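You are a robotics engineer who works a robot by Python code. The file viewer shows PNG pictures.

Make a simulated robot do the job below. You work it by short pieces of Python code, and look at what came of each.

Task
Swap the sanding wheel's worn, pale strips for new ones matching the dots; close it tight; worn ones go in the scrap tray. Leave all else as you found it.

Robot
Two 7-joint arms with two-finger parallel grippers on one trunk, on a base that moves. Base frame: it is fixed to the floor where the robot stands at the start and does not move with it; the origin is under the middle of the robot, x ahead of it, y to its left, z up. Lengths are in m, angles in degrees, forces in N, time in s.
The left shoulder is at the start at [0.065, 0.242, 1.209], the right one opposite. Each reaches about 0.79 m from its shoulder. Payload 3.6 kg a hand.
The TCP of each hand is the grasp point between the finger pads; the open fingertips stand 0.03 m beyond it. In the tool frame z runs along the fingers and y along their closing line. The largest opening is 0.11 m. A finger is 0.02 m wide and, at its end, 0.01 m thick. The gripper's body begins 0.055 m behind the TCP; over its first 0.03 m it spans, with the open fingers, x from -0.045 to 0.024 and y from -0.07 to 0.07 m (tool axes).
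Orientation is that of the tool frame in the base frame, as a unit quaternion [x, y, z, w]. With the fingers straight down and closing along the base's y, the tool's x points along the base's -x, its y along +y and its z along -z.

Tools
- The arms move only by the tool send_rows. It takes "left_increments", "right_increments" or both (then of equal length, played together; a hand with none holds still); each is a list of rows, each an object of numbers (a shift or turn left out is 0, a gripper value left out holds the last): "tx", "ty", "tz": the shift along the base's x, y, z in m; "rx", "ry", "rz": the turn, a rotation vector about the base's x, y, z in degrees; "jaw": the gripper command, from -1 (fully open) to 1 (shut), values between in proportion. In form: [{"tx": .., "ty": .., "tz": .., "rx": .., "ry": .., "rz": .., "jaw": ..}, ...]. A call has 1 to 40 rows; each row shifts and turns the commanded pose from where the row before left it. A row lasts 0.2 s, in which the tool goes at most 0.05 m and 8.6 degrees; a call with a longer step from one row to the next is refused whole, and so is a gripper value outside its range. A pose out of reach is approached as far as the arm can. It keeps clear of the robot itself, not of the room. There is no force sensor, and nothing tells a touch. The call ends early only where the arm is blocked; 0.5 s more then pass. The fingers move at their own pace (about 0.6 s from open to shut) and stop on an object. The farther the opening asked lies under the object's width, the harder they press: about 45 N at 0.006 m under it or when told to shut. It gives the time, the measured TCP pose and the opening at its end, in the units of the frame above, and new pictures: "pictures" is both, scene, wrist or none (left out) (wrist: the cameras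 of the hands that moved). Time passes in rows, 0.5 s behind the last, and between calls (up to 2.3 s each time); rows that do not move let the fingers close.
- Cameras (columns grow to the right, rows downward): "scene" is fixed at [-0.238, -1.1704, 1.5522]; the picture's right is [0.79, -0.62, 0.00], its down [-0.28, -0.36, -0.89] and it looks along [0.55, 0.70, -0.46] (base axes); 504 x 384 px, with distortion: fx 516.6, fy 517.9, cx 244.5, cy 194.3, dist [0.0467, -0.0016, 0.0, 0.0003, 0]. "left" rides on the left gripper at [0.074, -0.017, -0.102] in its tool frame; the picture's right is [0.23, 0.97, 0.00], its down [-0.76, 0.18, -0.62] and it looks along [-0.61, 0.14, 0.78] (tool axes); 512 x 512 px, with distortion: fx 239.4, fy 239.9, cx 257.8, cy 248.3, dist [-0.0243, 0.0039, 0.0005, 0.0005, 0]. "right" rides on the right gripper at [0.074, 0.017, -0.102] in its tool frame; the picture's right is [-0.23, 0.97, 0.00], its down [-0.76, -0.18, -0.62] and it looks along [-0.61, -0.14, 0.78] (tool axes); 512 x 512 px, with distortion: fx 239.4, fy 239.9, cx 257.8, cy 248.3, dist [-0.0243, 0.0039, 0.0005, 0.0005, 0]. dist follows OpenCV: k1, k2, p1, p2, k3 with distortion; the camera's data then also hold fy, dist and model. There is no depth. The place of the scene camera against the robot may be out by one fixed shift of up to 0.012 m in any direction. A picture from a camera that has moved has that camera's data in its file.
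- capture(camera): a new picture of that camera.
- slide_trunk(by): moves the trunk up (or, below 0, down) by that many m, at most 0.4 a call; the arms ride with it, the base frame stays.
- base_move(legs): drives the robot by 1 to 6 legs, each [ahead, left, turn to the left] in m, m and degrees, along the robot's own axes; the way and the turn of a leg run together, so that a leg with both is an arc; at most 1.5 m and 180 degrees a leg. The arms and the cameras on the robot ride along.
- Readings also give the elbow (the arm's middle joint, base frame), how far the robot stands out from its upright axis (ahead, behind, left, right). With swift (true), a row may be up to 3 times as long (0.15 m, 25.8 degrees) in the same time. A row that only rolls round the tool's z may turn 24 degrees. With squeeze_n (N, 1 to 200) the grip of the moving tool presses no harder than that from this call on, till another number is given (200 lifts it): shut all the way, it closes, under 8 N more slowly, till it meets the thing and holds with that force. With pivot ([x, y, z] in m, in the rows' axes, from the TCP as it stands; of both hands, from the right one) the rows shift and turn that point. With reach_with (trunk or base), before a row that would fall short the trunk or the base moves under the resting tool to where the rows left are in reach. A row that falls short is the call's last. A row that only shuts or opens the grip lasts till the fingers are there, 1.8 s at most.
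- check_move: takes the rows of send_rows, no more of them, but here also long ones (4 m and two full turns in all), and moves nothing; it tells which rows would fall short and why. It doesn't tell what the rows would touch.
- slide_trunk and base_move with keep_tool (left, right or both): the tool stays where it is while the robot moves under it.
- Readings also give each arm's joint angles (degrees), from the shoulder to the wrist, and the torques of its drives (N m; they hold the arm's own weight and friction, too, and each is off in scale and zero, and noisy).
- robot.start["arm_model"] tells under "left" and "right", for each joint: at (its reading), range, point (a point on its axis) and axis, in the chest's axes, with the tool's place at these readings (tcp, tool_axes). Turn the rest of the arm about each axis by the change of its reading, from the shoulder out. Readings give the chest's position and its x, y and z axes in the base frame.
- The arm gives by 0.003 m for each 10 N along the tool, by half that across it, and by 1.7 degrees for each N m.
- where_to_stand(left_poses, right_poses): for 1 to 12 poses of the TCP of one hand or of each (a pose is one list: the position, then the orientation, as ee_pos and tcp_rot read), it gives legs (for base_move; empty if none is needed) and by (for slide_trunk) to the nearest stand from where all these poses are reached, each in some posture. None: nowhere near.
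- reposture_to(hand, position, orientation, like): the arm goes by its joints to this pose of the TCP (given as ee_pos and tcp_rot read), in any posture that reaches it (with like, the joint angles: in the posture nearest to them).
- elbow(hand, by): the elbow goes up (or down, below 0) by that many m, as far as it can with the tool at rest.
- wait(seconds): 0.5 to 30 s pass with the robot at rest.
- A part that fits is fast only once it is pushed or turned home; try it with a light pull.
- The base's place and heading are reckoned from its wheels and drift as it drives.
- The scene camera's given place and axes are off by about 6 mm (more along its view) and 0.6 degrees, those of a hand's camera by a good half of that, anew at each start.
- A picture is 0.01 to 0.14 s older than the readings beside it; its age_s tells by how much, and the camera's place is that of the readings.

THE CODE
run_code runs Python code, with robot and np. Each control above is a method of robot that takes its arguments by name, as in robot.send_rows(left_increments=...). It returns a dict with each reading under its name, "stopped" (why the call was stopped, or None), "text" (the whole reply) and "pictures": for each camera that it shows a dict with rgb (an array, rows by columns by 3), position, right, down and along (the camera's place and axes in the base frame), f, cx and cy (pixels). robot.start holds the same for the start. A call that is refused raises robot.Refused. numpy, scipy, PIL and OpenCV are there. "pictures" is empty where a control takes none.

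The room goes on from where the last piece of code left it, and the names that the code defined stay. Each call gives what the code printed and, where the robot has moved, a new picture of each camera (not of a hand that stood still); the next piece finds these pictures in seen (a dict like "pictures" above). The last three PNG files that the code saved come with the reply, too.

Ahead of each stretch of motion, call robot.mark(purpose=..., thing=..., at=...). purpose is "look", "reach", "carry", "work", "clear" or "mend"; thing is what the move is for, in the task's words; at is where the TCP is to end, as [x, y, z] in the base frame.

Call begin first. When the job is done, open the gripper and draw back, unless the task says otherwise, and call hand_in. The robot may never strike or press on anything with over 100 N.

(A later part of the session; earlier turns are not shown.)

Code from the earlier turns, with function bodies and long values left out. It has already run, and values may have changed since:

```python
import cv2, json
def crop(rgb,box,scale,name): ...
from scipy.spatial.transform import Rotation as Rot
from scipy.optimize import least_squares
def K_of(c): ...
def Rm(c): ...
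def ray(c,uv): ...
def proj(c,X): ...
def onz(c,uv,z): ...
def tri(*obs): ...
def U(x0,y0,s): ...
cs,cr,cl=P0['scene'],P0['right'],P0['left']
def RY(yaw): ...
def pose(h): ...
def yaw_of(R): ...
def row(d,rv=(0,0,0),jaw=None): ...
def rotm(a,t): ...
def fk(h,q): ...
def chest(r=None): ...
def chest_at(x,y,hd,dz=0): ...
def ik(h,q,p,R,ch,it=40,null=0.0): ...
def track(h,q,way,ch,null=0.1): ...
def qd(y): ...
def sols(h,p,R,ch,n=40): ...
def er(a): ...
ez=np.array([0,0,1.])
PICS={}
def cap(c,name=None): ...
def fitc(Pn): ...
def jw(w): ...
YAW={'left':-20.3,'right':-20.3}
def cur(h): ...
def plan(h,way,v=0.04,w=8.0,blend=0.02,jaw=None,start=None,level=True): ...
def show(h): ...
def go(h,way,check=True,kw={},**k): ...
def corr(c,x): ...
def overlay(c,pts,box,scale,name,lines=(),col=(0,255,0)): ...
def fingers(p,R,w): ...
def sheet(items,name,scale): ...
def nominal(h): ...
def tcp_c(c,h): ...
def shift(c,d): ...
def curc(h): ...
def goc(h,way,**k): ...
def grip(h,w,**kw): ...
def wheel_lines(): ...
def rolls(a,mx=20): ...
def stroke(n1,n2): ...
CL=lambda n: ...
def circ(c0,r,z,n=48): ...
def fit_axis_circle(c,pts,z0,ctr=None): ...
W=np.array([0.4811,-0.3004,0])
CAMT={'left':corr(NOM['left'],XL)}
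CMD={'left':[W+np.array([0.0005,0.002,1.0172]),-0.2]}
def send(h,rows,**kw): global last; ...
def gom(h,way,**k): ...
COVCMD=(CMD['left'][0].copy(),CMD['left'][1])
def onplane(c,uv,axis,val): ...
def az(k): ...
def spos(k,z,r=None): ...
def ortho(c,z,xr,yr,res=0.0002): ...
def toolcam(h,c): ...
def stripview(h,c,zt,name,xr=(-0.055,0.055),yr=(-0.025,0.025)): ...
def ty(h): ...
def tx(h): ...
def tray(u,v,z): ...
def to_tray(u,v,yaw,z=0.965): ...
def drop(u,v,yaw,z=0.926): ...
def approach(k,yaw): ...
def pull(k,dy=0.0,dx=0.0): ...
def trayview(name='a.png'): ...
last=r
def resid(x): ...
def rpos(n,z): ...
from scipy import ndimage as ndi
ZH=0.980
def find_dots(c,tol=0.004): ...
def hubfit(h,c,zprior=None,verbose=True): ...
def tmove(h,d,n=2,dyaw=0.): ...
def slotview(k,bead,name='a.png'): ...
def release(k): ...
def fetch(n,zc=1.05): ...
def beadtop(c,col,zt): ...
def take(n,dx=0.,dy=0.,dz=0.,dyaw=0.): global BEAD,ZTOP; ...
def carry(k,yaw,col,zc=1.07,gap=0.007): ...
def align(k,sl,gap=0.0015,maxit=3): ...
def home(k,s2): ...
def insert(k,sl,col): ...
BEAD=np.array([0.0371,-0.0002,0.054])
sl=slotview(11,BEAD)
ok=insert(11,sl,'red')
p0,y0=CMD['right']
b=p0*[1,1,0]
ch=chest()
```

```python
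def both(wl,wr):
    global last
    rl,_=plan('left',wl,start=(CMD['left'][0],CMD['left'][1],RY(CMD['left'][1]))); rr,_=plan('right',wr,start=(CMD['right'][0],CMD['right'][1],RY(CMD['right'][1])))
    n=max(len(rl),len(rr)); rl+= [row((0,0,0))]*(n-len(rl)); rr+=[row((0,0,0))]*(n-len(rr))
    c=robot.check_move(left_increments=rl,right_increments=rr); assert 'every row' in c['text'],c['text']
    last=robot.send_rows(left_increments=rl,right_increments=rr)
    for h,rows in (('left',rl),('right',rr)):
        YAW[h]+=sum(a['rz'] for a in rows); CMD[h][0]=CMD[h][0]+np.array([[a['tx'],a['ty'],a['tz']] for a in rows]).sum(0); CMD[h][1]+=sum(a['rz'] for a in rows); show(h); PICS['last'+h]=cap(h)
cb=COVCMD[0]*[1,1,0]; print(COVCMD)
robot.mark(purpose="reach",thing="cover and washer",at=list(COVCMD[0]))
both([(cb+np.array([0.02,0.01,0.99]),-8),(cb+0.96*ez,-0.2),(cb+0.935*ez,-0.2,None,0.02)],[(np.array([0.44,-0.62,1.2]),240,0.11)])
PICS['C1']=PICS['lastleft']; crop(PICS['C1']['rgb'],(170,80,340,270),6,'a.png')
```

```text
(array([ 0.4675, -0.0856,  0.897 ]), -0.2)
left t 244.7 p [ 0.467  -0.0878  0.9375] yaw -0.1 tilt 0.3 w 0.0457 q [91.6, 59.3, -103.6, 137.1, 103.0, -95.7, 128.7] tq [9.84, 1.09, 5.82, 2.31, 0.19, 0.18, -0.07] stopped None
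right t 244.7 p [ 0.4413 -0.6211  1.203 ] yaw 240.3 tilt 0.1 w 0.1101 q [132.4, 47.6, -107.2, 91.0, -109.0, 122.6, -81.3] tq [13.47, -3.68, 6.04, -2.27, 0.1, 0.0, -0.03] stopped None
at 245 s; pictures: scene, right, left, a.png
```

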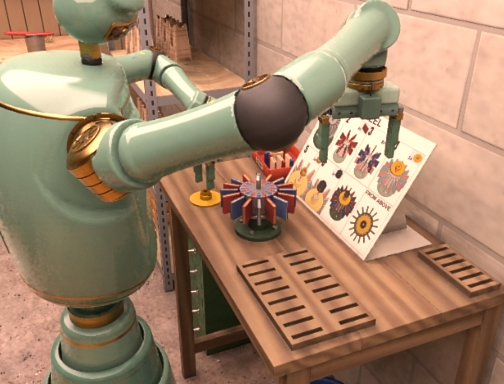

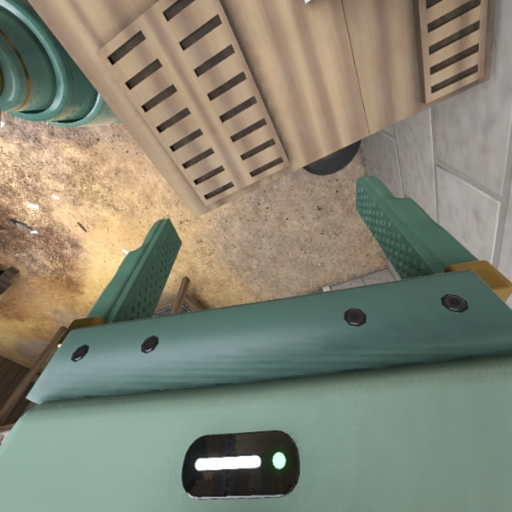

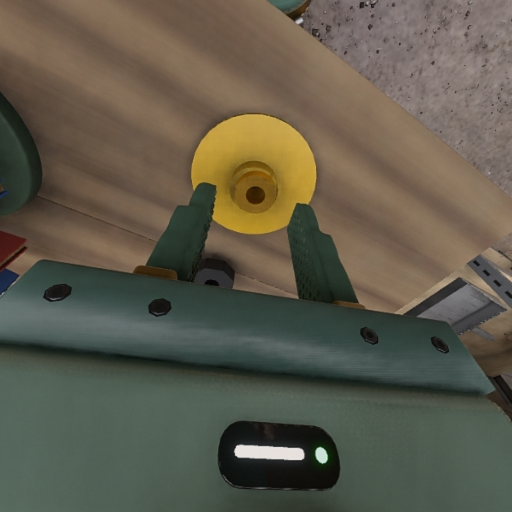

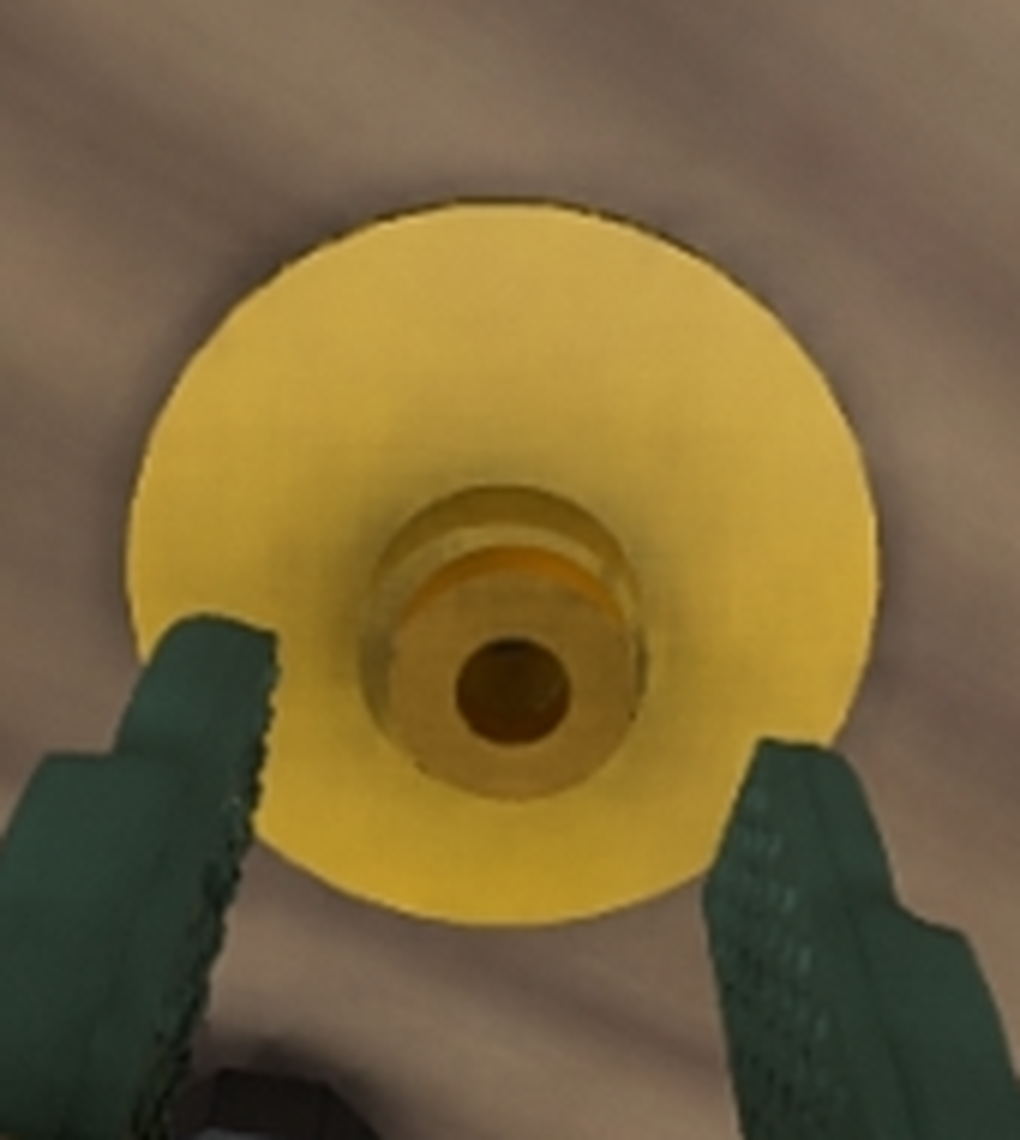

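```python
def rim_pts(c,z0,ctr0=(0,0),r0=0.0457,span=0.004):
    tc=toolcam('left',c); rgb=c['rgb'].astype(np.float32); yel=(rgb[...,0]+rgb[...,1])/2-rgb[...,2]
    out=[]
    for a_ in np.arange(0,360,3.):
        rr=np.linspace(r0-span,r0+span,81); Pn=np.r_[ctr0,z0]+rr[:,None]*er(a_); uv=proj(tc,Pn).astype(np.float32)
        v=cv2.remap(yel,uv[None,:,0],uv[None,:,1],cv2.INTER_LINEAR)[0]
        col=cv2.remap(rgb,uv[None,:,0],uv[None,:,1],cv2.INTER_LINEAR)[0]
        hi,lo=v[:10].mean(),v[-10:].mean()
        if hi<70 or hi-lo<45 or (col[:,1]>col[:,0]+8).any(): continue
        i=np.argmax(v<(hi+lo)/2); t=(v[i-1]-(hi+lo)/2)/(v[i-1]-v[i]); out.append(uv[i-1]+t*(uv[i]-uv[i-1]))
    return out
def coverfit(c,z0,R=None):
    pts=rim_pts(c,z0); tc=CAMT['left']; rays=[ray(tc,p) for p in pts]; o=rays[0][0]; D=np.array([r[1] for r in rays])
    def f(x):
        z=z0 if R is None else x[2]; Pn=o+D*((z-o[2])/D[:,2])[:,None]; return np.linalg.norm(Pn[:,:2]-x[:2],axis=1)-(x[2] if R is None else R)
    s=least_squares(f,[0,0,0.0457 if R is None else z0],loss='soft_l1',f_scale=0.0002,x_scale=0.001); return s.x,len(pts),np.std(s.fun)
print(coverfit(PICS['L20'],0.029),coverfit(PICS['L22'],0.029),coverfit(PICS['L24'],0.029))
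RC=coverfit(PICS['L24'],0.029)[0][2]
for n,z in [('L20',0.029),('L26',0.027),('C1',0.067)]: print(n,coverfit(PICS[n],z,RC))
```

```text
(array([-0.0006, -0.    ,  0.0463]), 81, np.float64(0.00015542500065778177)) (array([-0.0007, -0.    ,  0.0463]), 90, np.float64(0.00018123785067384075)) (array([-0.0008,  0.    ,  0.0463]), 92, np.float64(0.00010975740158044247))
L20 (array([-0.0006, -0.    ,  0.0289]), 81, np.float64(0.00015526774050324182))
L26 (array([-0.0003,  0.0002,  0.0274]), 91, np.float64(0.00010196614522192332))
C1 (array([-0.003 ,  0.0002,  0.0686]), 98, np.float64(0.00011564251417925046))
at 245 s; pictures: none, as the robot has not moved
```

```python
v=RY(CMD['left'][1]).apply([-0.0025,0.0002,0.0390])
gom('left',[(CMD['left'][0]+v,-0.2,None,0.014)])
PICS['C2']=PICS['lastleft']; print(coverfit(PICS['C2'],0.029,RC))
```

```text
left t 245.9 cmd [ 0.47   -0.0854  0.896 ] -0.2 | read-cmd mm [-0.9 -0.2  0.2] cam-cmd [-1.6  0.3  1.1] rot [ 0.1 -0.2 -0. ] [ 0.1 -0.2 -0.1] w 0.0457 
    q [85.3, 58.3, -104.9, 133.5, 94.8, -91.6, 126.1] tq [9.87, 0.6, 5.24, 2.66, 0.03, 0.15, -0.01]
(array([ 0.0001, -0.0004,  0.0283]), 93, np.float64(0.0001917463550350184))
at 246 s; pictures: scene, left
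```

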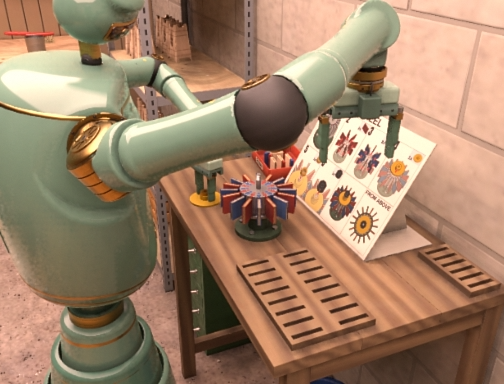

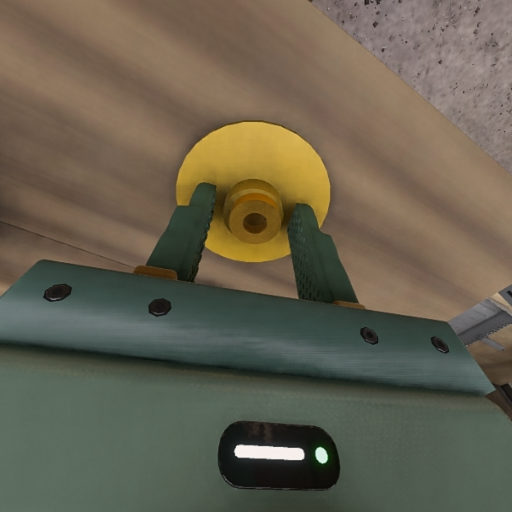

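```python
robot.mark(purpose="carry",thing="cover and washer",at=[0.481,-0.300,1.06])
send('left',[row((0,0,0),jaw=1)],squeeze_n=30)
PICS['C3']=PICS['lastleft']
b=CMD['left'][0]*[1,1,0]; Wc=W+np.array([0.0005,0.0003,0])
gom('left',[(b+0.91*ez,-0.2,None,0.012),(b+1.02*ez,-0.2,None,0.028),(b+np.array([0.003,-0.05,1.072]),-0.2,None,0.028),(Wc+1.072*ez,-0.2,None,0.025),(Wc+1.061*ez,-0.2,None,0.008)])
PICS['C4']=PICS['lastleft']; print(coverfit(PICS['C3'],0.029,RC),coverfit(PICS['C4'],0.029,RC))
sheet([(PICS['L22'],(205,165,305,265)),(PICS['C3'],(205,165,305,265)),(PICS['C4'],(205,165,305,265))],'a.png',5)
crop(PICS['C4']['rgb'],(120,0,390,270),4,'b.png')
```

```text
left t 246.6 cmd [ 0.47   -0.0854  0.896 ] -0.2 | read-cmd mm [-0.7 -0.2  0.1] cam-cmd [-1.3  0.3  0.9] rot [ 0.1 -0.1 -0. ] [ 0.1 -0.2 -0.1] w 0.0325 
    q [85.3, 58.3, -104.9, 133.4, 94.8, -91.6, 126.0] tq [9.75, 0.99, 5.52, 2.58, 0.1, -0.07, -0.03]
left t 250.4 cmd [ 0.4816 -0.3001  1.061 ] -0.2 | read-cmd mm [-0.7 -1.4  1.6] cam-cmd [-1.2 -0.5  1.9] rot [ 0.1 -0.1  0.1] [ 0.1 -0.1  0.1] w 0.0325 
    q [110.7, 18.2, -97.5, 105.0, 132.8, -100.9, 136.8] tq [14.78, 0.29, 7.31, -1.15, 0.07, 0.11, -0.02]
(array([0.0002, 0.0001, 0.0282]), 92, np.float64(0.0001099213646658641)) (array([ 0.0004, -0.    ,  0.028 ]), 83, np.float64(0.00020115642033958722))
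at 250 s; pictures: scene, left, a.png, b.png
```

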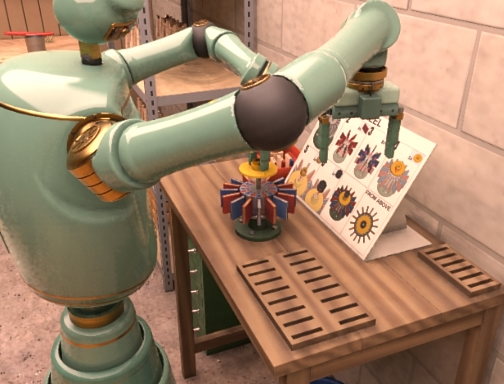

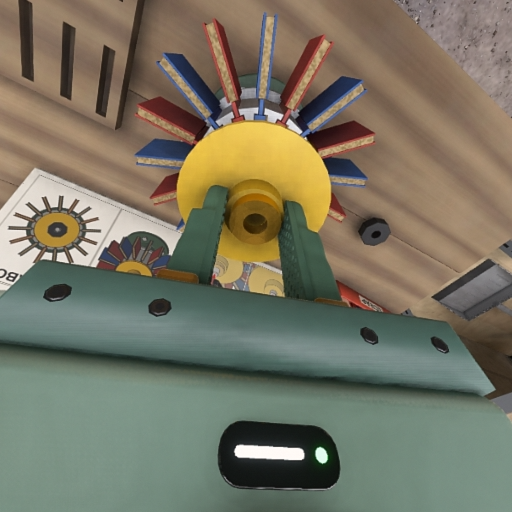

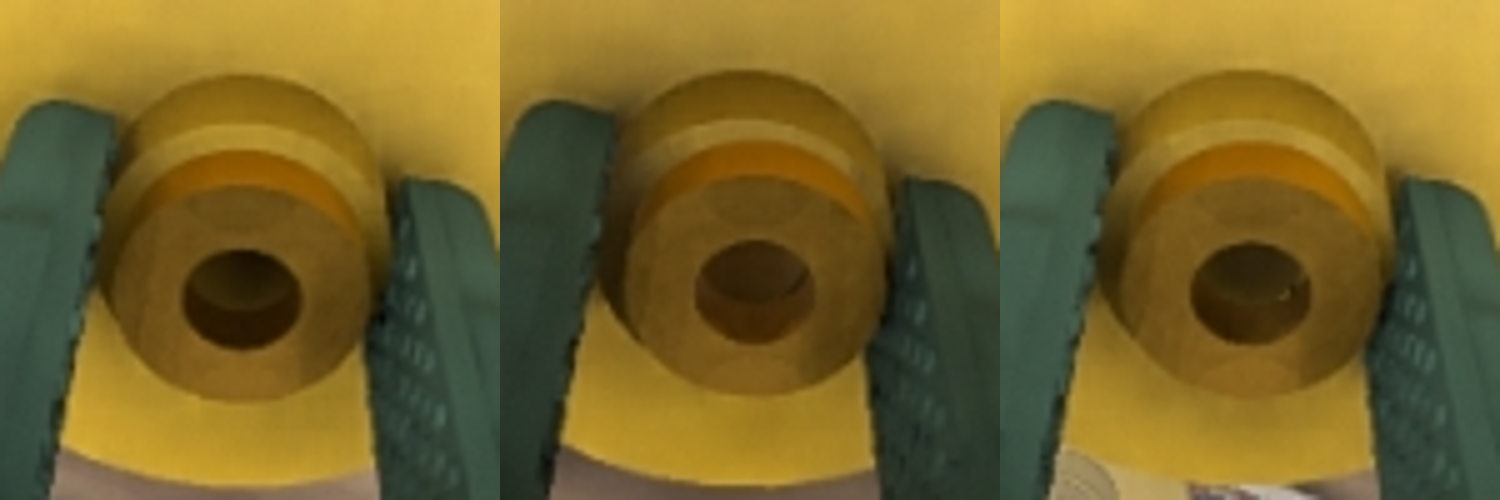

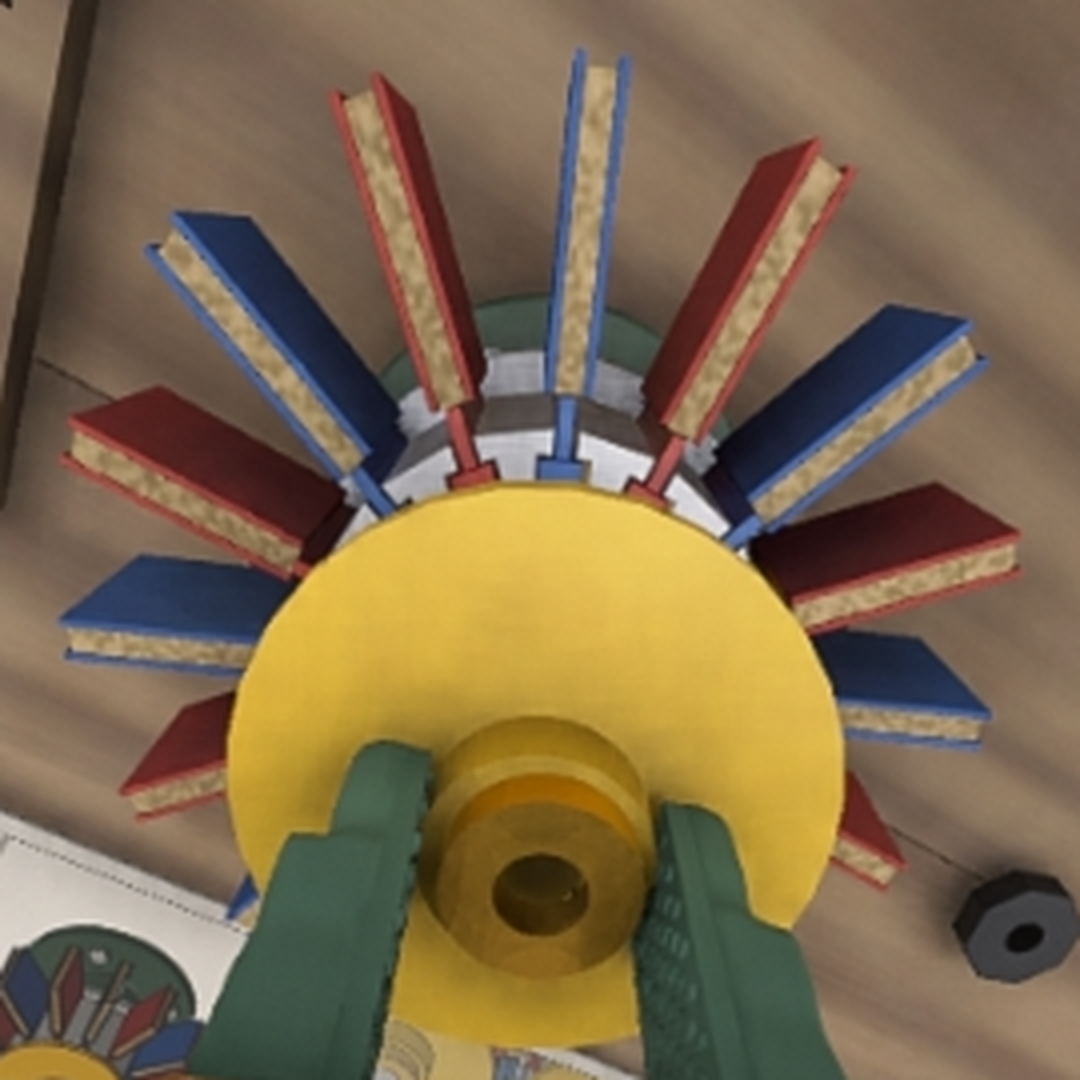

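```python
def hubpose(h,c,x):
    pc,Rc=tcp_c(c,h); Rr=(Rc.inv()*Rot.from_rotvec(x[3:6])).as_matrix(); t=Rc.inv().apply(W+ZH*ez+x[:3]-pc); return Rr,t
def samp(h,c,Rr,t,Pn,blur=0.6):
    uv=proj(CAMT[h],Pn@Rr.T+t); im=ndi.gaussian_filter(c['rgb'].astype(float),(blur,blur,0))
    v=np.stack([ndi.map_coordinates(im[...,i],[uv[:,1],uv[:,0]],order=1,mode='nearest') for i in range(3)],1); return v,uv
def strip_pts(k,dz,r0=0.050,r1=0.0945):
    rr,ll=np.meshgrid(np.arange(r0,r1,0.0005),np.arange(-0.0036,0.00361,0.0004),indexing='ij')
    return rr.ravel()[:,None]*er(az(k))+ll.ravel()[:,None]*er(az(k)+90)+dz*ez
def feat(v):
    g=v[:,1]; return (g-g.mean())/g.std()
REFS={}
for n in ('full','rel11','rel1','rel14','rel4'):
    F,x,D=hubfit('right',PICS[n],verbose=False); REFS[n]=hubpose('right',PICS[n],x)
def register(c,ks,ref='full',dz=-0.0018,x0=None,r0=0.050):
    Pn=[strip_pts(k,dz,r0) for k in ks]; Rf=[feat(samp('right',PICS[ref],*REFS[ref],p,0.3)[0]) for p in Pn]
    g=ndi.gaussian_filter(c['rgb'][...,1].astype(float),0.5); PP=np.vstack(Pn); n=len(Pn[0])
    def f(x):
        Rr,t=hubpose('left',c,x); uv=proj(CAMT['left'],PP@Rr.T+t); v=ndi.map_coordinates(g,[uv[:,1],uv[:,0]],order=1,mode='nearest').reshape(len(ks),n)
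        v=(v-v.mean(1,keepdims=True))/v.std(1,keepdims=True)
        return np.r_[(v-np.array(Rf)).ravel()/3,x[:3]/0.003,x[3:5]/np.radians(0.12),x[5]/np.radians(1)]
    best=None
    for s0 in ([np.r_[a_,b_,-0.001,0,0,0] for a_ in (-0.001,0.001) for b_ in (-0.001,0.001)] if x0 is None else [x0]):
        s=least_squares(f,s0+1e-5,x_scale=0.001,diff_step=None,jac='3-point' ) 
        if best is None or s.cost<best.cost: best=s
    return best.x,hubpose('left',c,best.x),np.sqrt(np.mean((3*best.fun[:-6])**2))
for dz in (-0.001,-0.002,-0.003):
    for n,ks in (('pre11',[9,10,12,13]),('pre14',[10,12,13,15,0]),('L22',[6,7,15,0])):
        F,x,D=hubfit('left',PICS[n],verbose=False); t0=hubpose('left',PICS[n],x)[1]
        x2,(Rr,t),e=register(PICS[n],ks,dz=dz,x0=x); print(dz,n,((t-t0)*1e3).round(2),round(e,3))
    x2,(Rr,t),e=register(PICS['C4'],[6,7,8,9,10,11],dz=dz); print(dz,'C4 hub',t,'spindle tip',t+Rr@[0,0,0.04],round(e,3),x2)
```

```text
-0.001 pre11 [-0.08 -0.25  0.97] 0.332
-0.001 pre14 [ 0.02 -0.27  1.26] 0.666
-0.001 L22 [0.64 0.99 1.18] 0.774
-0.001 C4 hub [-0.0005  0.0001  0.084 ] spindle tip [-0.0006  0.0002  0.044 ] 0.425 [-0.     -0.     -0.001  -0.0008 -0.0005  0.001 ]
-0.002 pre11 [-0.07 -0.13  0.58] 0.331
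-0.002 pre14 [-0.04 -0.2   0.81] 0.657
-0.002 L22 [0.2  0.44 0.96] 0.757
-0.002 C4 hub [-0.0009  0.0001  0.0838] spindle tip [-0.0009  0.0002  0.0438] 0.439 [ 0.0003  0.     -0.0009 -0.0008 -0.0006  0.0012]
-0.003 pre11 [-0.06 -0.01  0.13] 0.333
-0.003 pre14 [-0.11 -0.12  0.47] 0.647
-0.003 L22 [-0.2  -0.07  0.7 ] 0.741
-0.003 C4 hub [-0.0013  0.0002  0.0836] spindle tip [-0.0013  0.0003  0.0436] 0.45 [ 0.0007  0.0001 -0.0007 -0.0007 -0.0007  0.0016]
at 250 s; pictures: none, as the robot has not moved
```

```python
def wheelpos(ks=(6,7,8,9,10,11),r0=0.050):
    c=PICS['lastleft']; x2,(Rr,t),e=register(c,list(ks),dz=-0.003,r0=r0); print('hub',t,'tip',t+Rr@[0,0,0.04],'err',round(e,3)); return t,t+Rr@[0,0,0.04]
tmove('left',[-0.0015,0.0004,0.008],3)
t,tip=wheelpos(); print(coverfit(PICS['lastleft'],0.029,RC))
crop(cap('scene')['rgb'],(225,140,295,210),12,'a.png')
```

```text
left t 251.5 cmd [ 0.4831 -0.2997  1.053 ] -0.2 | read-cmd mm [-1.3 -1.1  1.3] cam-cmd [-1.4 -0.3  2.1] rot [ 0.1 -0.1  0.1] [ 0.2 -0.1 -0.1] w 0.0325 
    q [109.9, 18.4, -97.9, 105.3, 131.5, -100.3, 136.6] tq [14.85, 0.53, 7.57, -1.35, 0.13, 0.02, -0.05]
hub [-0.0004 -0.0008  0.076 ] tip [-0.0005 -0.0007  0.036 ] err 0.442
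(array([ 0.0004, -0.    ,  0.0279]), 84, np.float64(0.0002013001930322902))
at 251 s; pictures: scene, left, a.png
```

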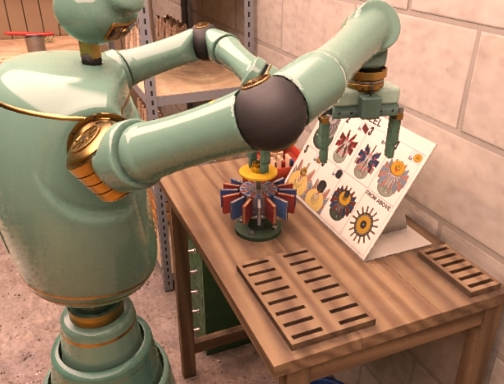

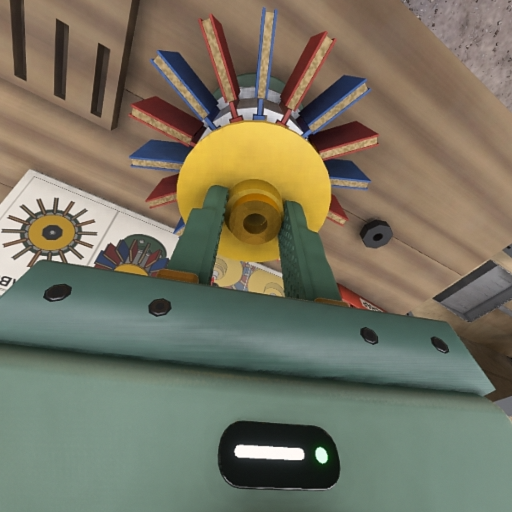

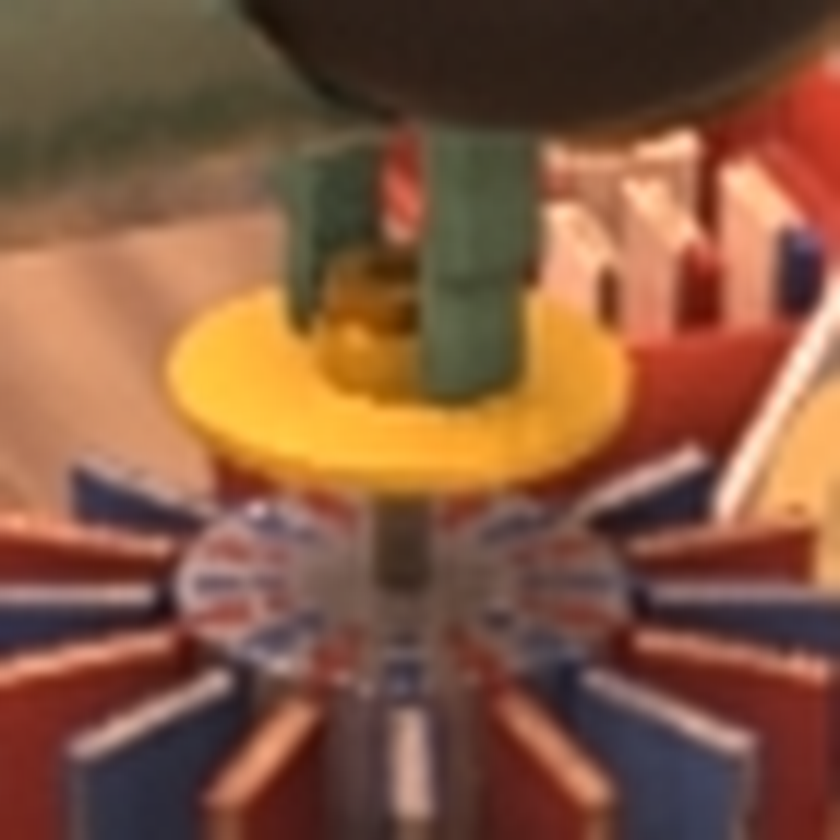

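```python
robot.mark(purpose="work",thing="cover and washer",at=[0.481,-0.300,1.012])
v=RY(CMD['left'][1])
send('left',[row(v.apply(d)) for d in ([-0.0006,-0.0006,0.001],[0,0,0.002],[0,0,0.0025],[0,0,0.0025])])
t,tip=wheelpos(); print(coverfit(PICS['lastleft'],0.029,RC))
```

```text
left t 252.6 cmd [ 0.4837 -0.3003  1.045 ] -0.2 | read-cmd mm [-0.3 -1.9  1. ] cam-cmd [-1.  -0.9  0.6] rot [ 0.1  0.1 -0. ] [ 0.2  0.  -0. ] w 0.0325 
    q [108.8, 18.2, -98.3, 104.9, 130.3, -99.8, 136.2] tq [15.1, 0.7, 7.71, -1.07, -0.48, 0.01, 0.0]
hub [0.0007 0.0001 0.0672] tip [0.0008 0.0003 0.0272] err 0.431
(array([0.0004, 0.    , 0.0281]), 83, np.float64(0.0002287541013198876))
at 253 s; pictures: scene, left
```

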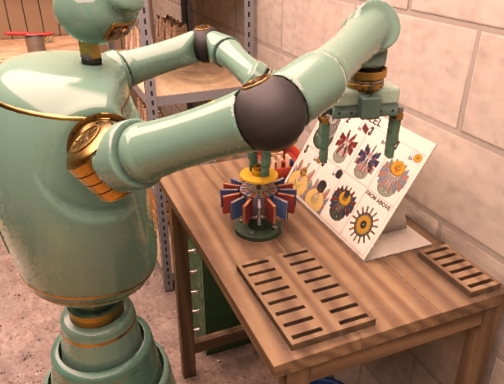

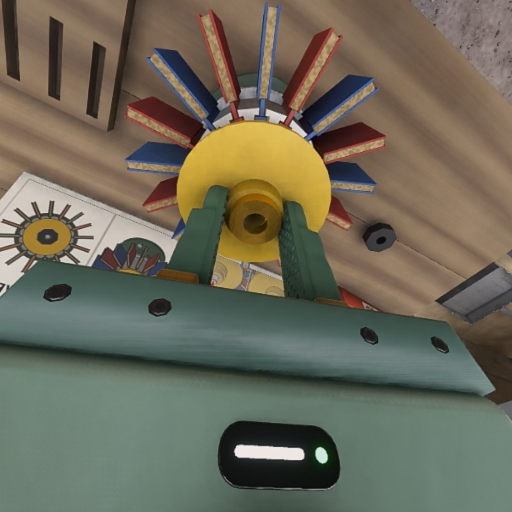

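```python
send('left',[row(v.apply(d)) for d in ([0.0002,0,0.004],[0,0,0.006],[0,0,0.004],[0,0,0.002],[0,0,0.002])])
t,tip=wheelpos()
sheet([(PICS['C4'],(205,165,305,265)),(PICS['lastleft'],(205,165,305,265))],'a.png',6)
```

```text
left t 254.0 cmd [ 0.4835 -0.3003  1.027 ] -0.2 | read-cmd mm [-1.7 -1.1  1.6] cam-cmd [-1.8 -1.   1.8] rot [0.1 0.1 0.1] [ 0.2 -0.   0. ] w 0.0325 
    q [106.7, 18.0, -99.2, 105.1, 127.2, -98.3, 136.1] tq [14.73, 0.36, 7.55, -1.15, -0.34, 0.13, -0.05]
hub [0.0003 0.0004 0.0492] tip [0.0003 0.0005 0.0092] err 0.415
at 254 s; pictures: scene, left, a.png
```

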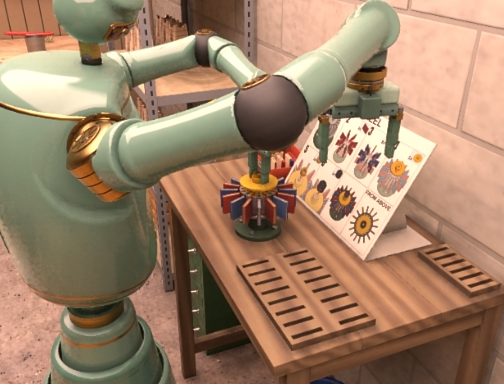

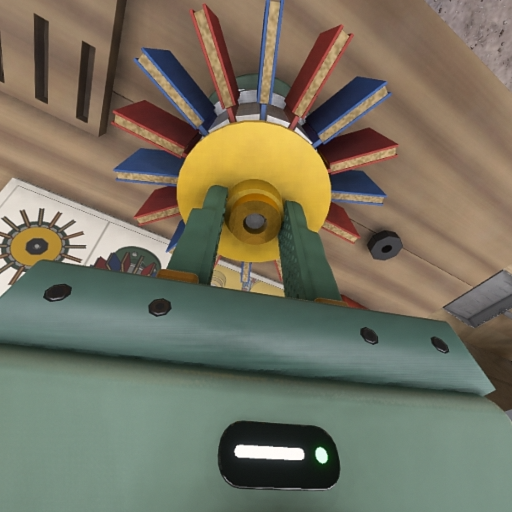

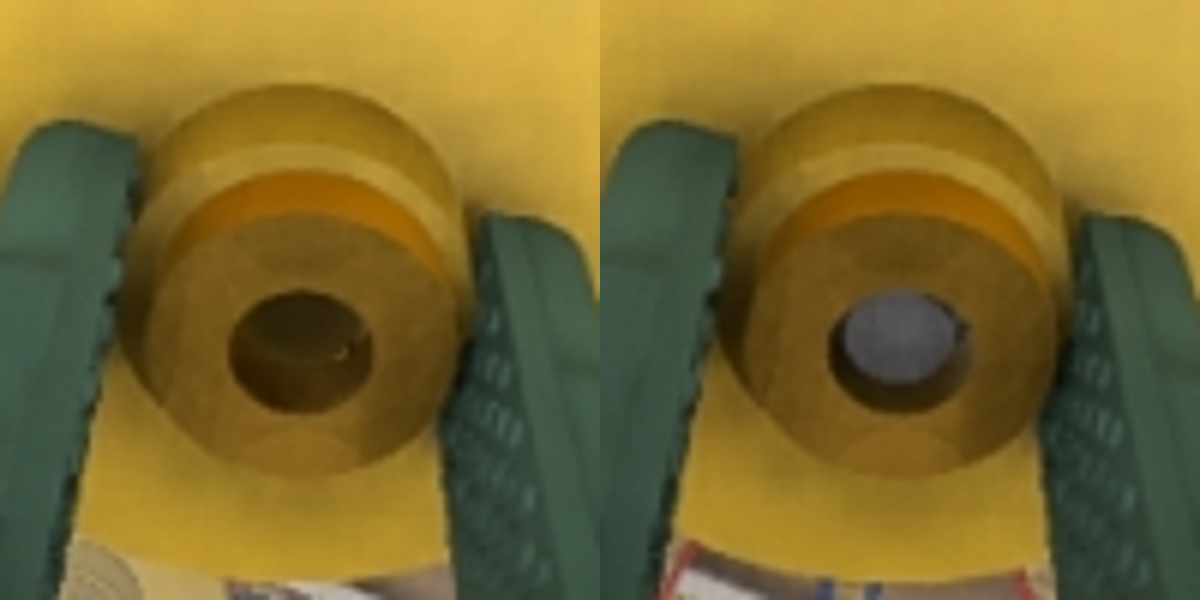

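```python
send('left',[row(v.apply(d)) for d in ([0,0,0.004],[0,0,0.006],[0,0,0.004],[0,0,0.0025],[0,0,0.0018])])
t,tip=wheelpos((6,7,8,9,10,11),0.058); print(coverfit(PICS['lastleft'],0.029,RC))
PICS['C5']=PICS['lastleft']
x2,(Rr,t0),e=register(PICS['L20'],[6,7,9,10],dz=-0.003,r0=0.058); print('before: hub',t0,e,coverfit(PICS['L20'],0.029,RC))
sheet([(PICS['L20'],(170,100,340,290)),(PICS['C5'],(170,100,340,290))],'b.png',4)
```

```text
left t 255.2 cmd [ 0.4835 -0.3003  1.0087] -0.2 | read-cmd mm [-0.5 -2.2  4.3] cam-cmd [-1.5  0.7  5. ] rot [ 0.  0. -0.] [ 0.1 -0.1 -0.1] w 0.0325 
    q [104.8, 17.9, -100.0, 105.1, 124.5, -97.1, 135.8] tq [13.21, 0.19, 5.23, -1.15, -0.23, 0.0, 0.0]
hub [0.0004 0.0004 0.0339] tip [ 0.0004  0.0005 -0.0061] err 0.343
(array([ 0.0003, -0.    ,  0.028 ]), 82, np.float64(0.00016303314264331815))
before: hub [-0.001   0.0003  0.035 ] 0.30135855636500875 (array([-0.0006, -0.    ,  0.0289]), 81, np.float64(0.00015526774050324182))
at 255 s; pictures: scene, left, b.png
```

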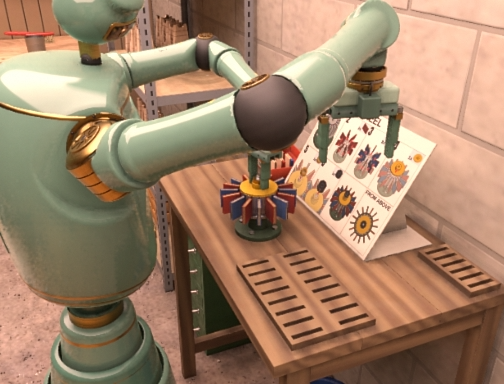

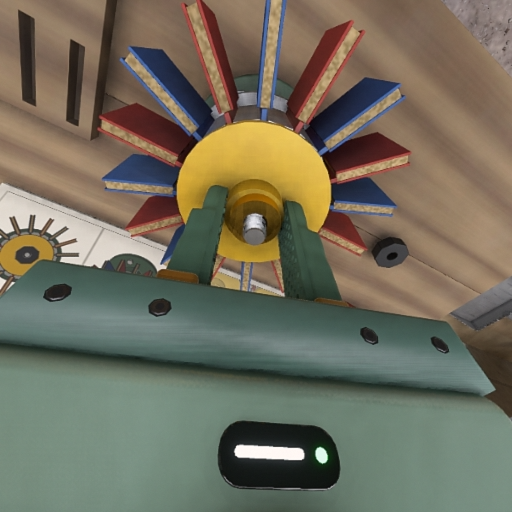

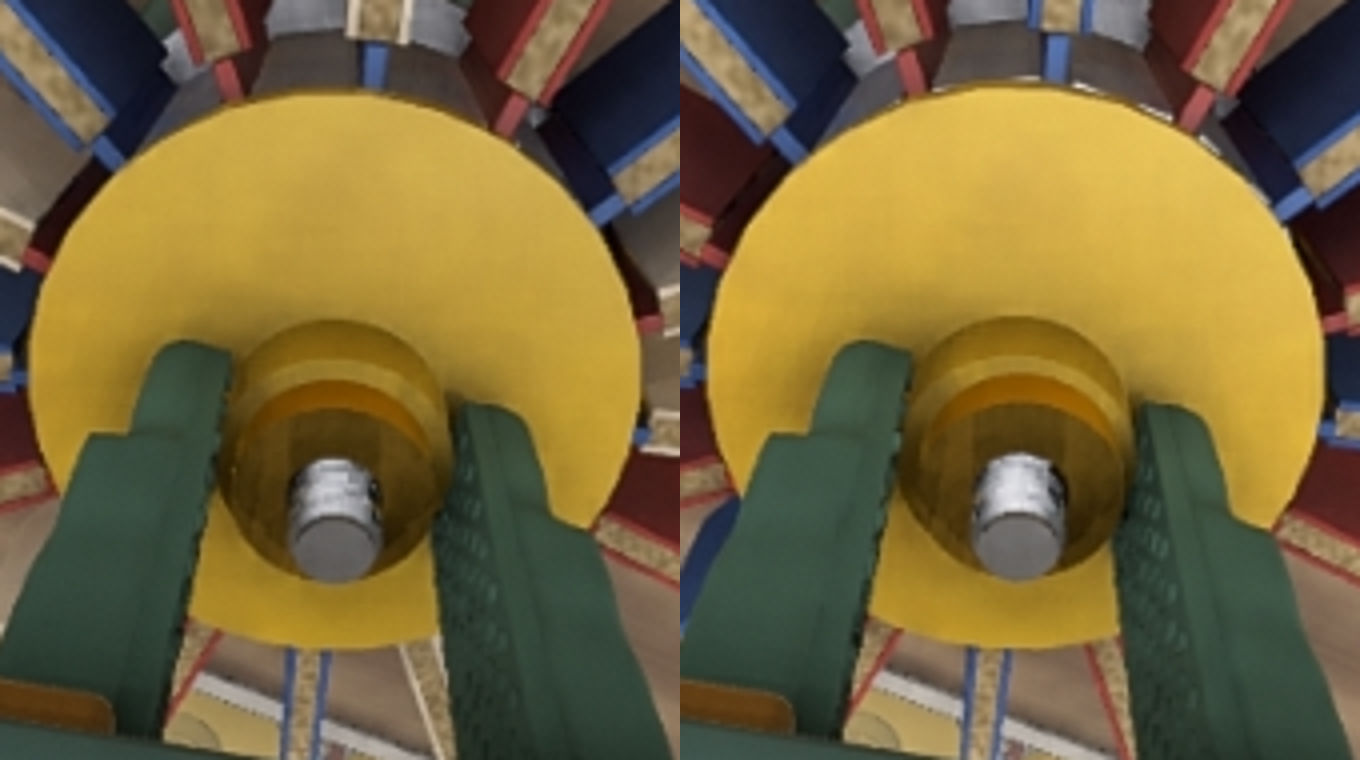

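```python
robot.mark(purpose="clear",thing="cover and washer",at=[0.482,-0.300,1.06])
send('left',[row((0,0,0.003)),row((0,0,0),jaw=jw(0.052))])
PICS['C6']=PICS['lastleft']
NP=np.array([0.5652,-0.1040,0]); b=CMD['left'][0]*[1,1,0]
robot.mark(purpose="reach",thing="nut of the sanding wheel",at=[0.565,-0.104,0.895])
gom('left',[(b+1.062*ez,-0.2,None,0.025),(np.array([0.545,-0.15,1.05]),0),(NP+0.975*ez,0),(NP+0.93*ez,0,None,0.025)])
PICS['N1']=PICS['lastleft']
sheet([(PICS['L18'],(205,145,305,265)),(PICS['N1'],(205,145,305,265))],'a.png',7)
sheet([(PICS['L19'],(170,100,340,290)),(PICS['C6'],(170,100,340,290))],'b.png',4)
```

```text
left t 256.2 cmd [ 0.4835 -0.3003  1.0117] -0.2 | read-cmd mm [ 0.  -2.1  1.2] cam-cmd [-1.1  0.7  2. ] rot [ 0.  0. -0.] [ 0.1 -0.  -0.1] w 0.0521 
    q [104.9, 18.0, -100.0, 105.3, 124.6, -97.0, 135.9] tq [14.65, 0.23, 7.18, -0.24, 0.18, 0.06, -0.01]
left t 259.1 cmd [ 0.5652 -0.104   0.93  ] 0.0 | read-cmd mm [ 1.3 -2.1  2.1] cam-cmd [-0.1 -0.   2.3] rot [ 0.1  0.  -0.2] [ 0.2 -0.1 -0.3] w 0.0521 
    q [91.2, 54.1, -99.6, 115.1, 108.6, -94.0, 110.7] tq [12.67, 0.86, 6.94, 1.84, 0.05, 0.12, 0.01]
at 259 s; pictures: scene, left, a.png, b.png
```

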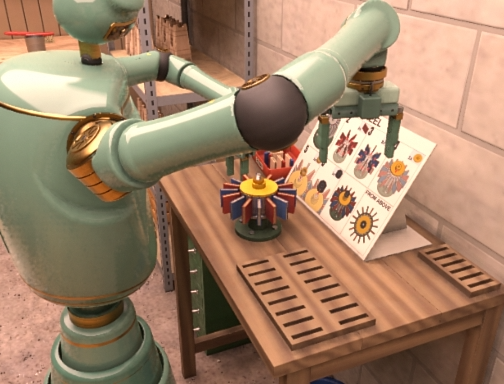

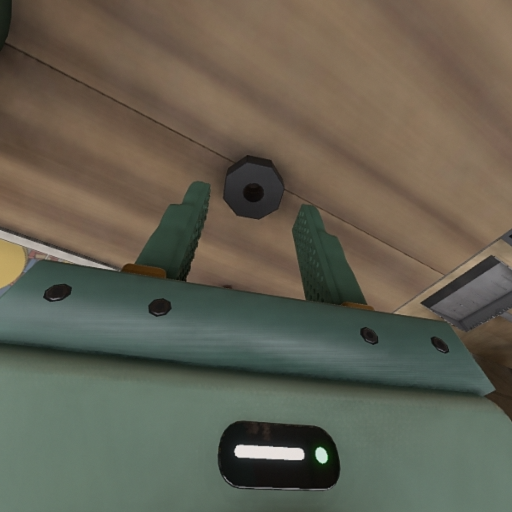

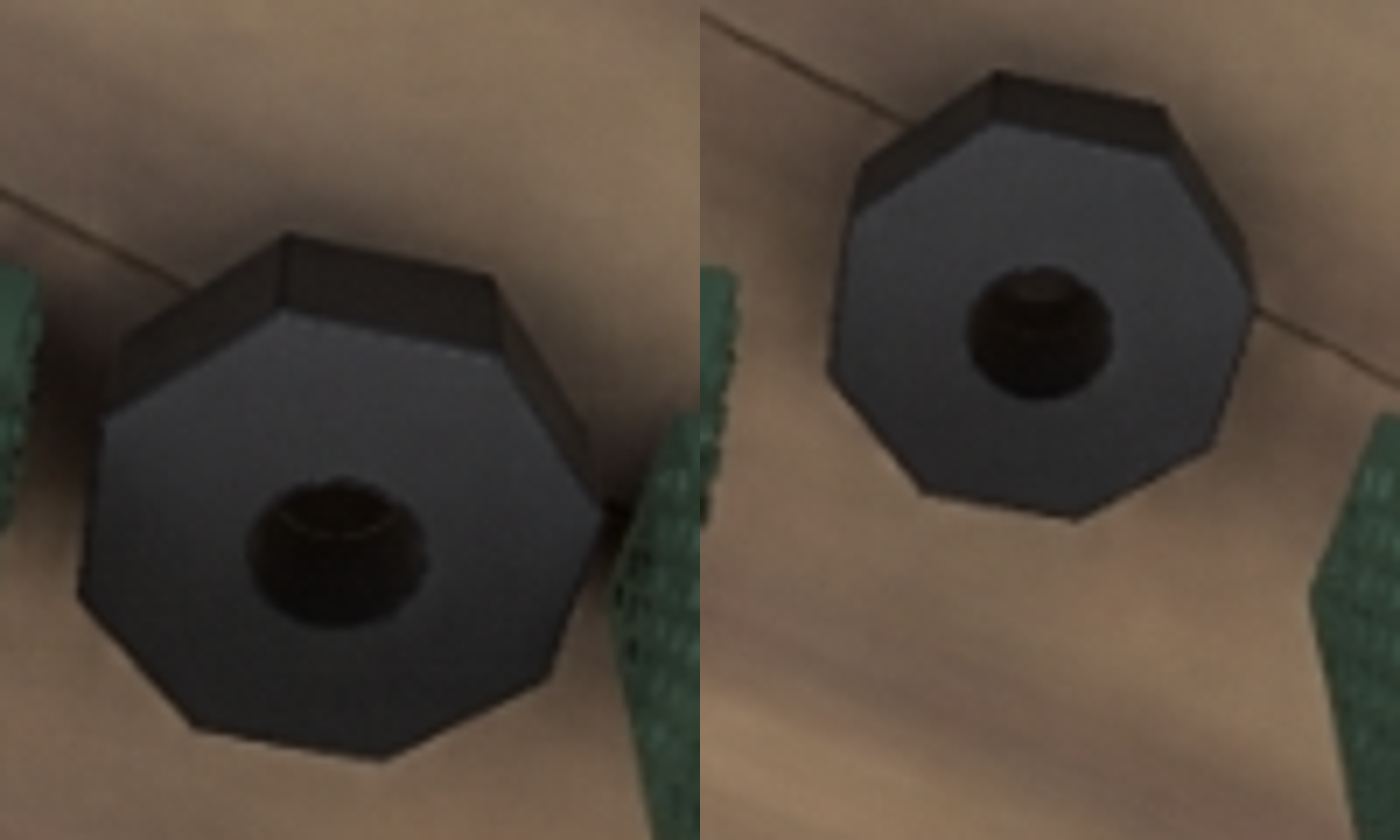

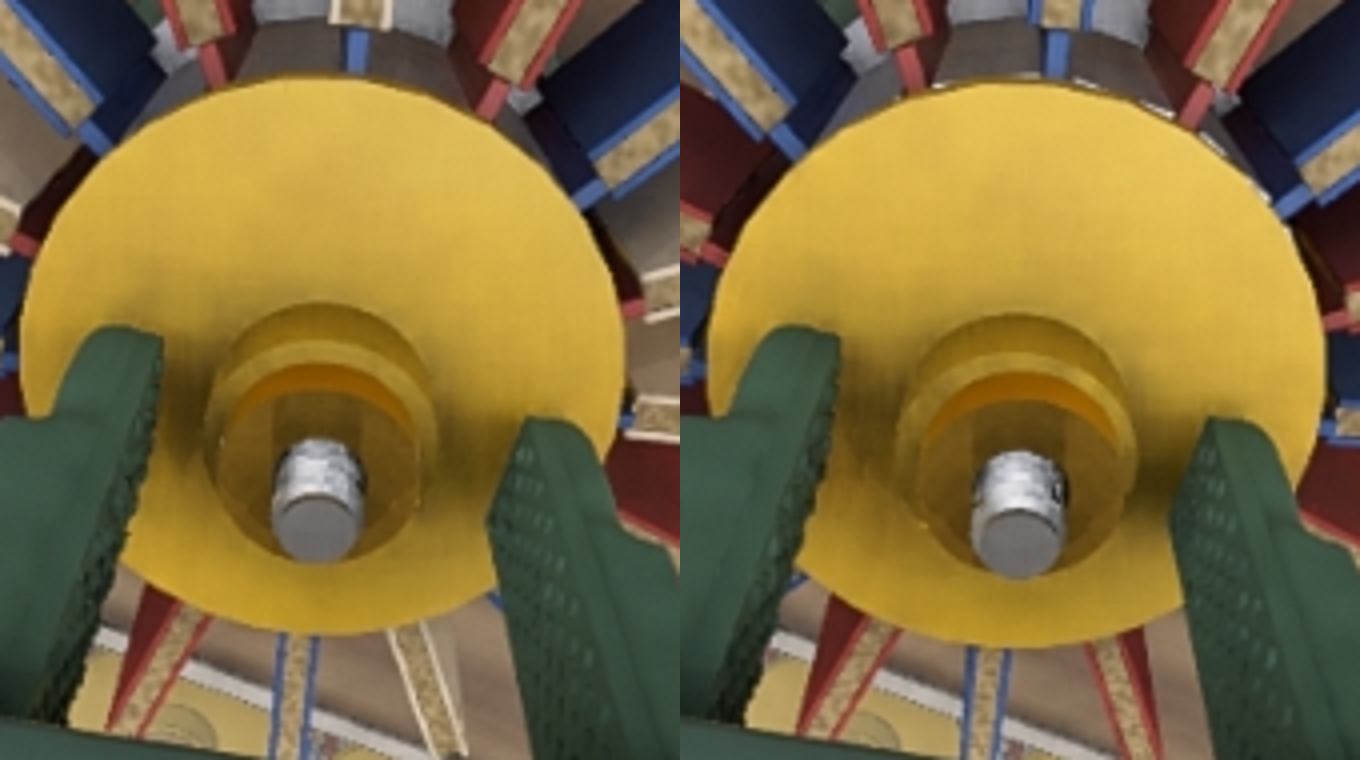

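```python
a=U(205,145,7)
def octfit(pts,R=None,z0=0.008):
    def f(x):
        z=z0 if R is None else x[3]; r_=x[3] if R is None else R
        return (proj(CAMT['left'],[np.r_[x[:2],z]+r_*er(x[2]+45*i) for i in range(8)])-np.array(pts)).ravel()
    s=least_squares(f,[0,0,-22.5,0.021 if R is None else z0],x_scale=[.001,.001,1,.001]); return s.x,np.abs(s.fun).max()
o1=[a(*p) for p in [(283,308),(499,354),(603,518),(551,680),(386,763),(194,728),(78,594),(105,420)]]
o2=[a(p[0]-700,p[1]) for p in [(991,119),(1169,157),(1255,300),(1214,447),(1079,521),(922,492),(828,372),(849,219)]]
x1=octfit(o1); print(x1); RN=x1[0][3]; x2=octfit(o2,RN,0.045); print(x2)
d=np.array([x2[0][0]-0.0,x2[0][1],x2[0][3]-0.008]); print(d)
gom('left',[(CMD['left'][0]+RY(CMD['left'][1]).apply(d),0.2,None,0.014)])
PICS['N2']=PICS['lastleft']
sheet([(PICS['L18'],(205,165,305,265)),(PICS['N2'],(205,165,305,265))],'a.png',7)
```

```text
(array([ -0.0005,  -0.    , -23.1578,   0.0209]), np.float64(0.5244709546731201))
(array([ -0.0003,  -0.0005, -23.6885,   0.046 ]), np.float64(0.3179996699277865))
[-0.0003 -0.0005  0.038 ]
left t 260.5 cmd [ 0.5655 -0.1045  0.892 ] 0.2 | read-cmd mm [-0.5 -3.1  1.8] cam-cmd [-2.1 -0.9  0.8] rot [0.1 0.  0.1] [0.2 0.1 0.1] w 0.0521 
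    q [85.9, 52.4, -100.3, 112.4, 102.3, -89.6, 109.6] tq [12.4, 0.57, 6.98, 1.91, 0.19, 0.01, -0.07]
at 261 s; pictures: scene, left, a.png
```

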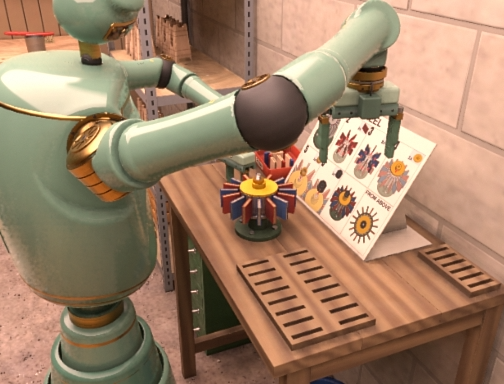

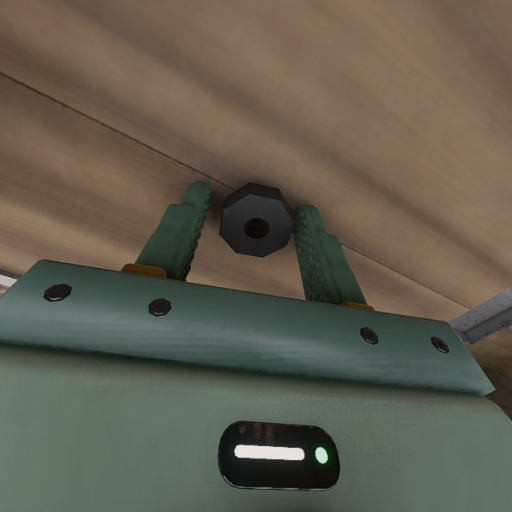

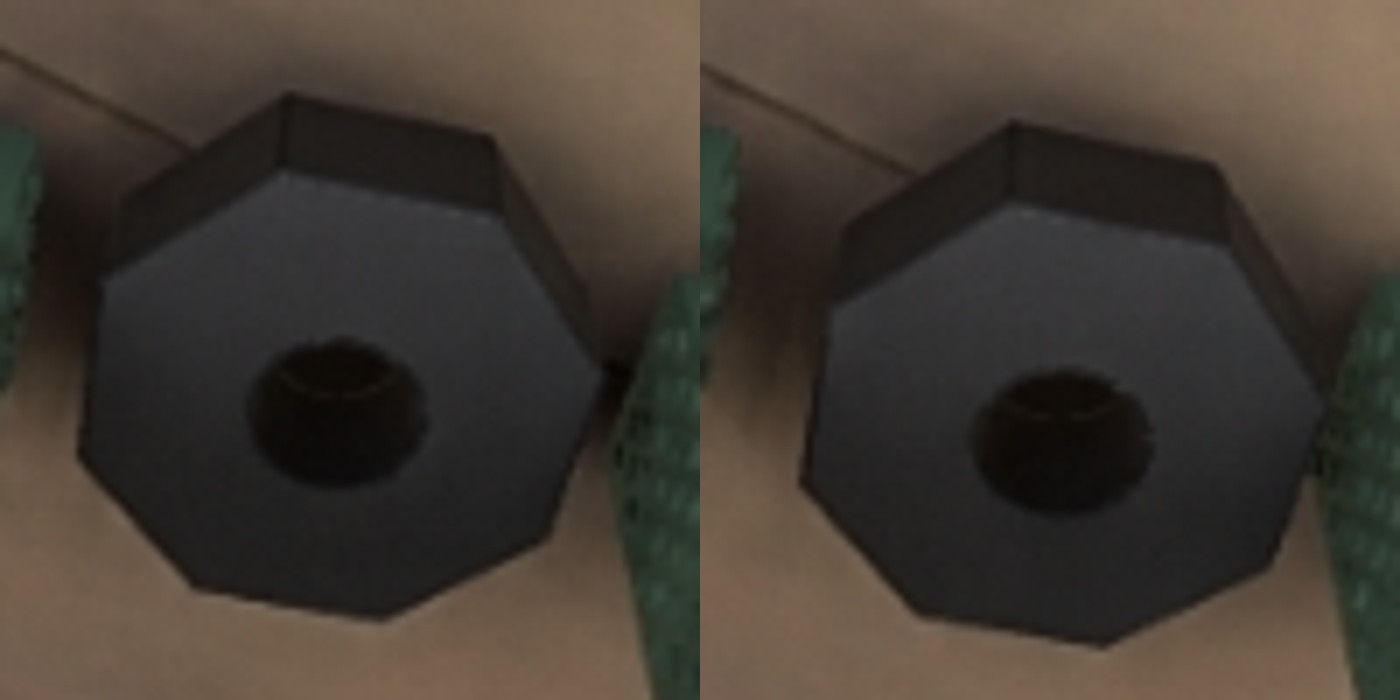

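```python
a=U(205,165,7)
o3=[a(p[0]-700,p[1]) for p in [(1010,199),(1227,245),(1324,410),(1272,566),(1105,649),(916,614),(799,483),(830,311)]]
x3=octfit(o3,RN,0.008); print(x3)
tmove('left',[(x3[0][0]+0.0002)*0.85,x3[0][1]*0.85,-0.0003],1)
robot.mark(purpose="carry",thing="nut of the sanding wheel",at=[0.481,-0.300,1.055])
send('left',[row((0,0,0),jaw=1)],squeeze_n=200)
PICS['N3']=PICS['lastleft']
sheet([(PICS['L16'],(205,165,305,265)),(PICS['N3'],(205,165,305,265))],'a.png',7)
```

```text
(array([ -0.0019,   0.0021, -22.9366,   0.0067]), np.float64(0.7370163407461519))
left t 261.1 cmd [ 0.5669 -0.1027  0.8923] 0.2 | read-cmd mm [-0.2 -3.1  1.8] cam-cmd [-1.2 -1.6  1.3] rot [ 0.1 -0.1  0.1] [ 0.1  0.  -0. ] w 0.0521 
    q [86.0, 52.8, -100.2, 112.3, 102.4, -89.6, 109.1] tq [12.79, 1.56, 6.6, 2.2, 0.06, 0.12, -0.06]
left t 261.9 cmd [ 0.5669 -0.1027  0.8923] 0.2 | read-cmd mm [-0.1 -2.2  1.6] cam-cmd [ 0.7 -0.7  1.6] rot [0.1 0.  0.1] [0.2 0.1 0.1] w 0.0376 
    q [86.0, 52.7, -100.2, 112.1, 102.5, -89.6, 109.0] tq [12.32, 0.76, 6.47, 1.8, 0.06, 0.12, -0.01]
at 262 s; pictures: scene, left, a.png
```

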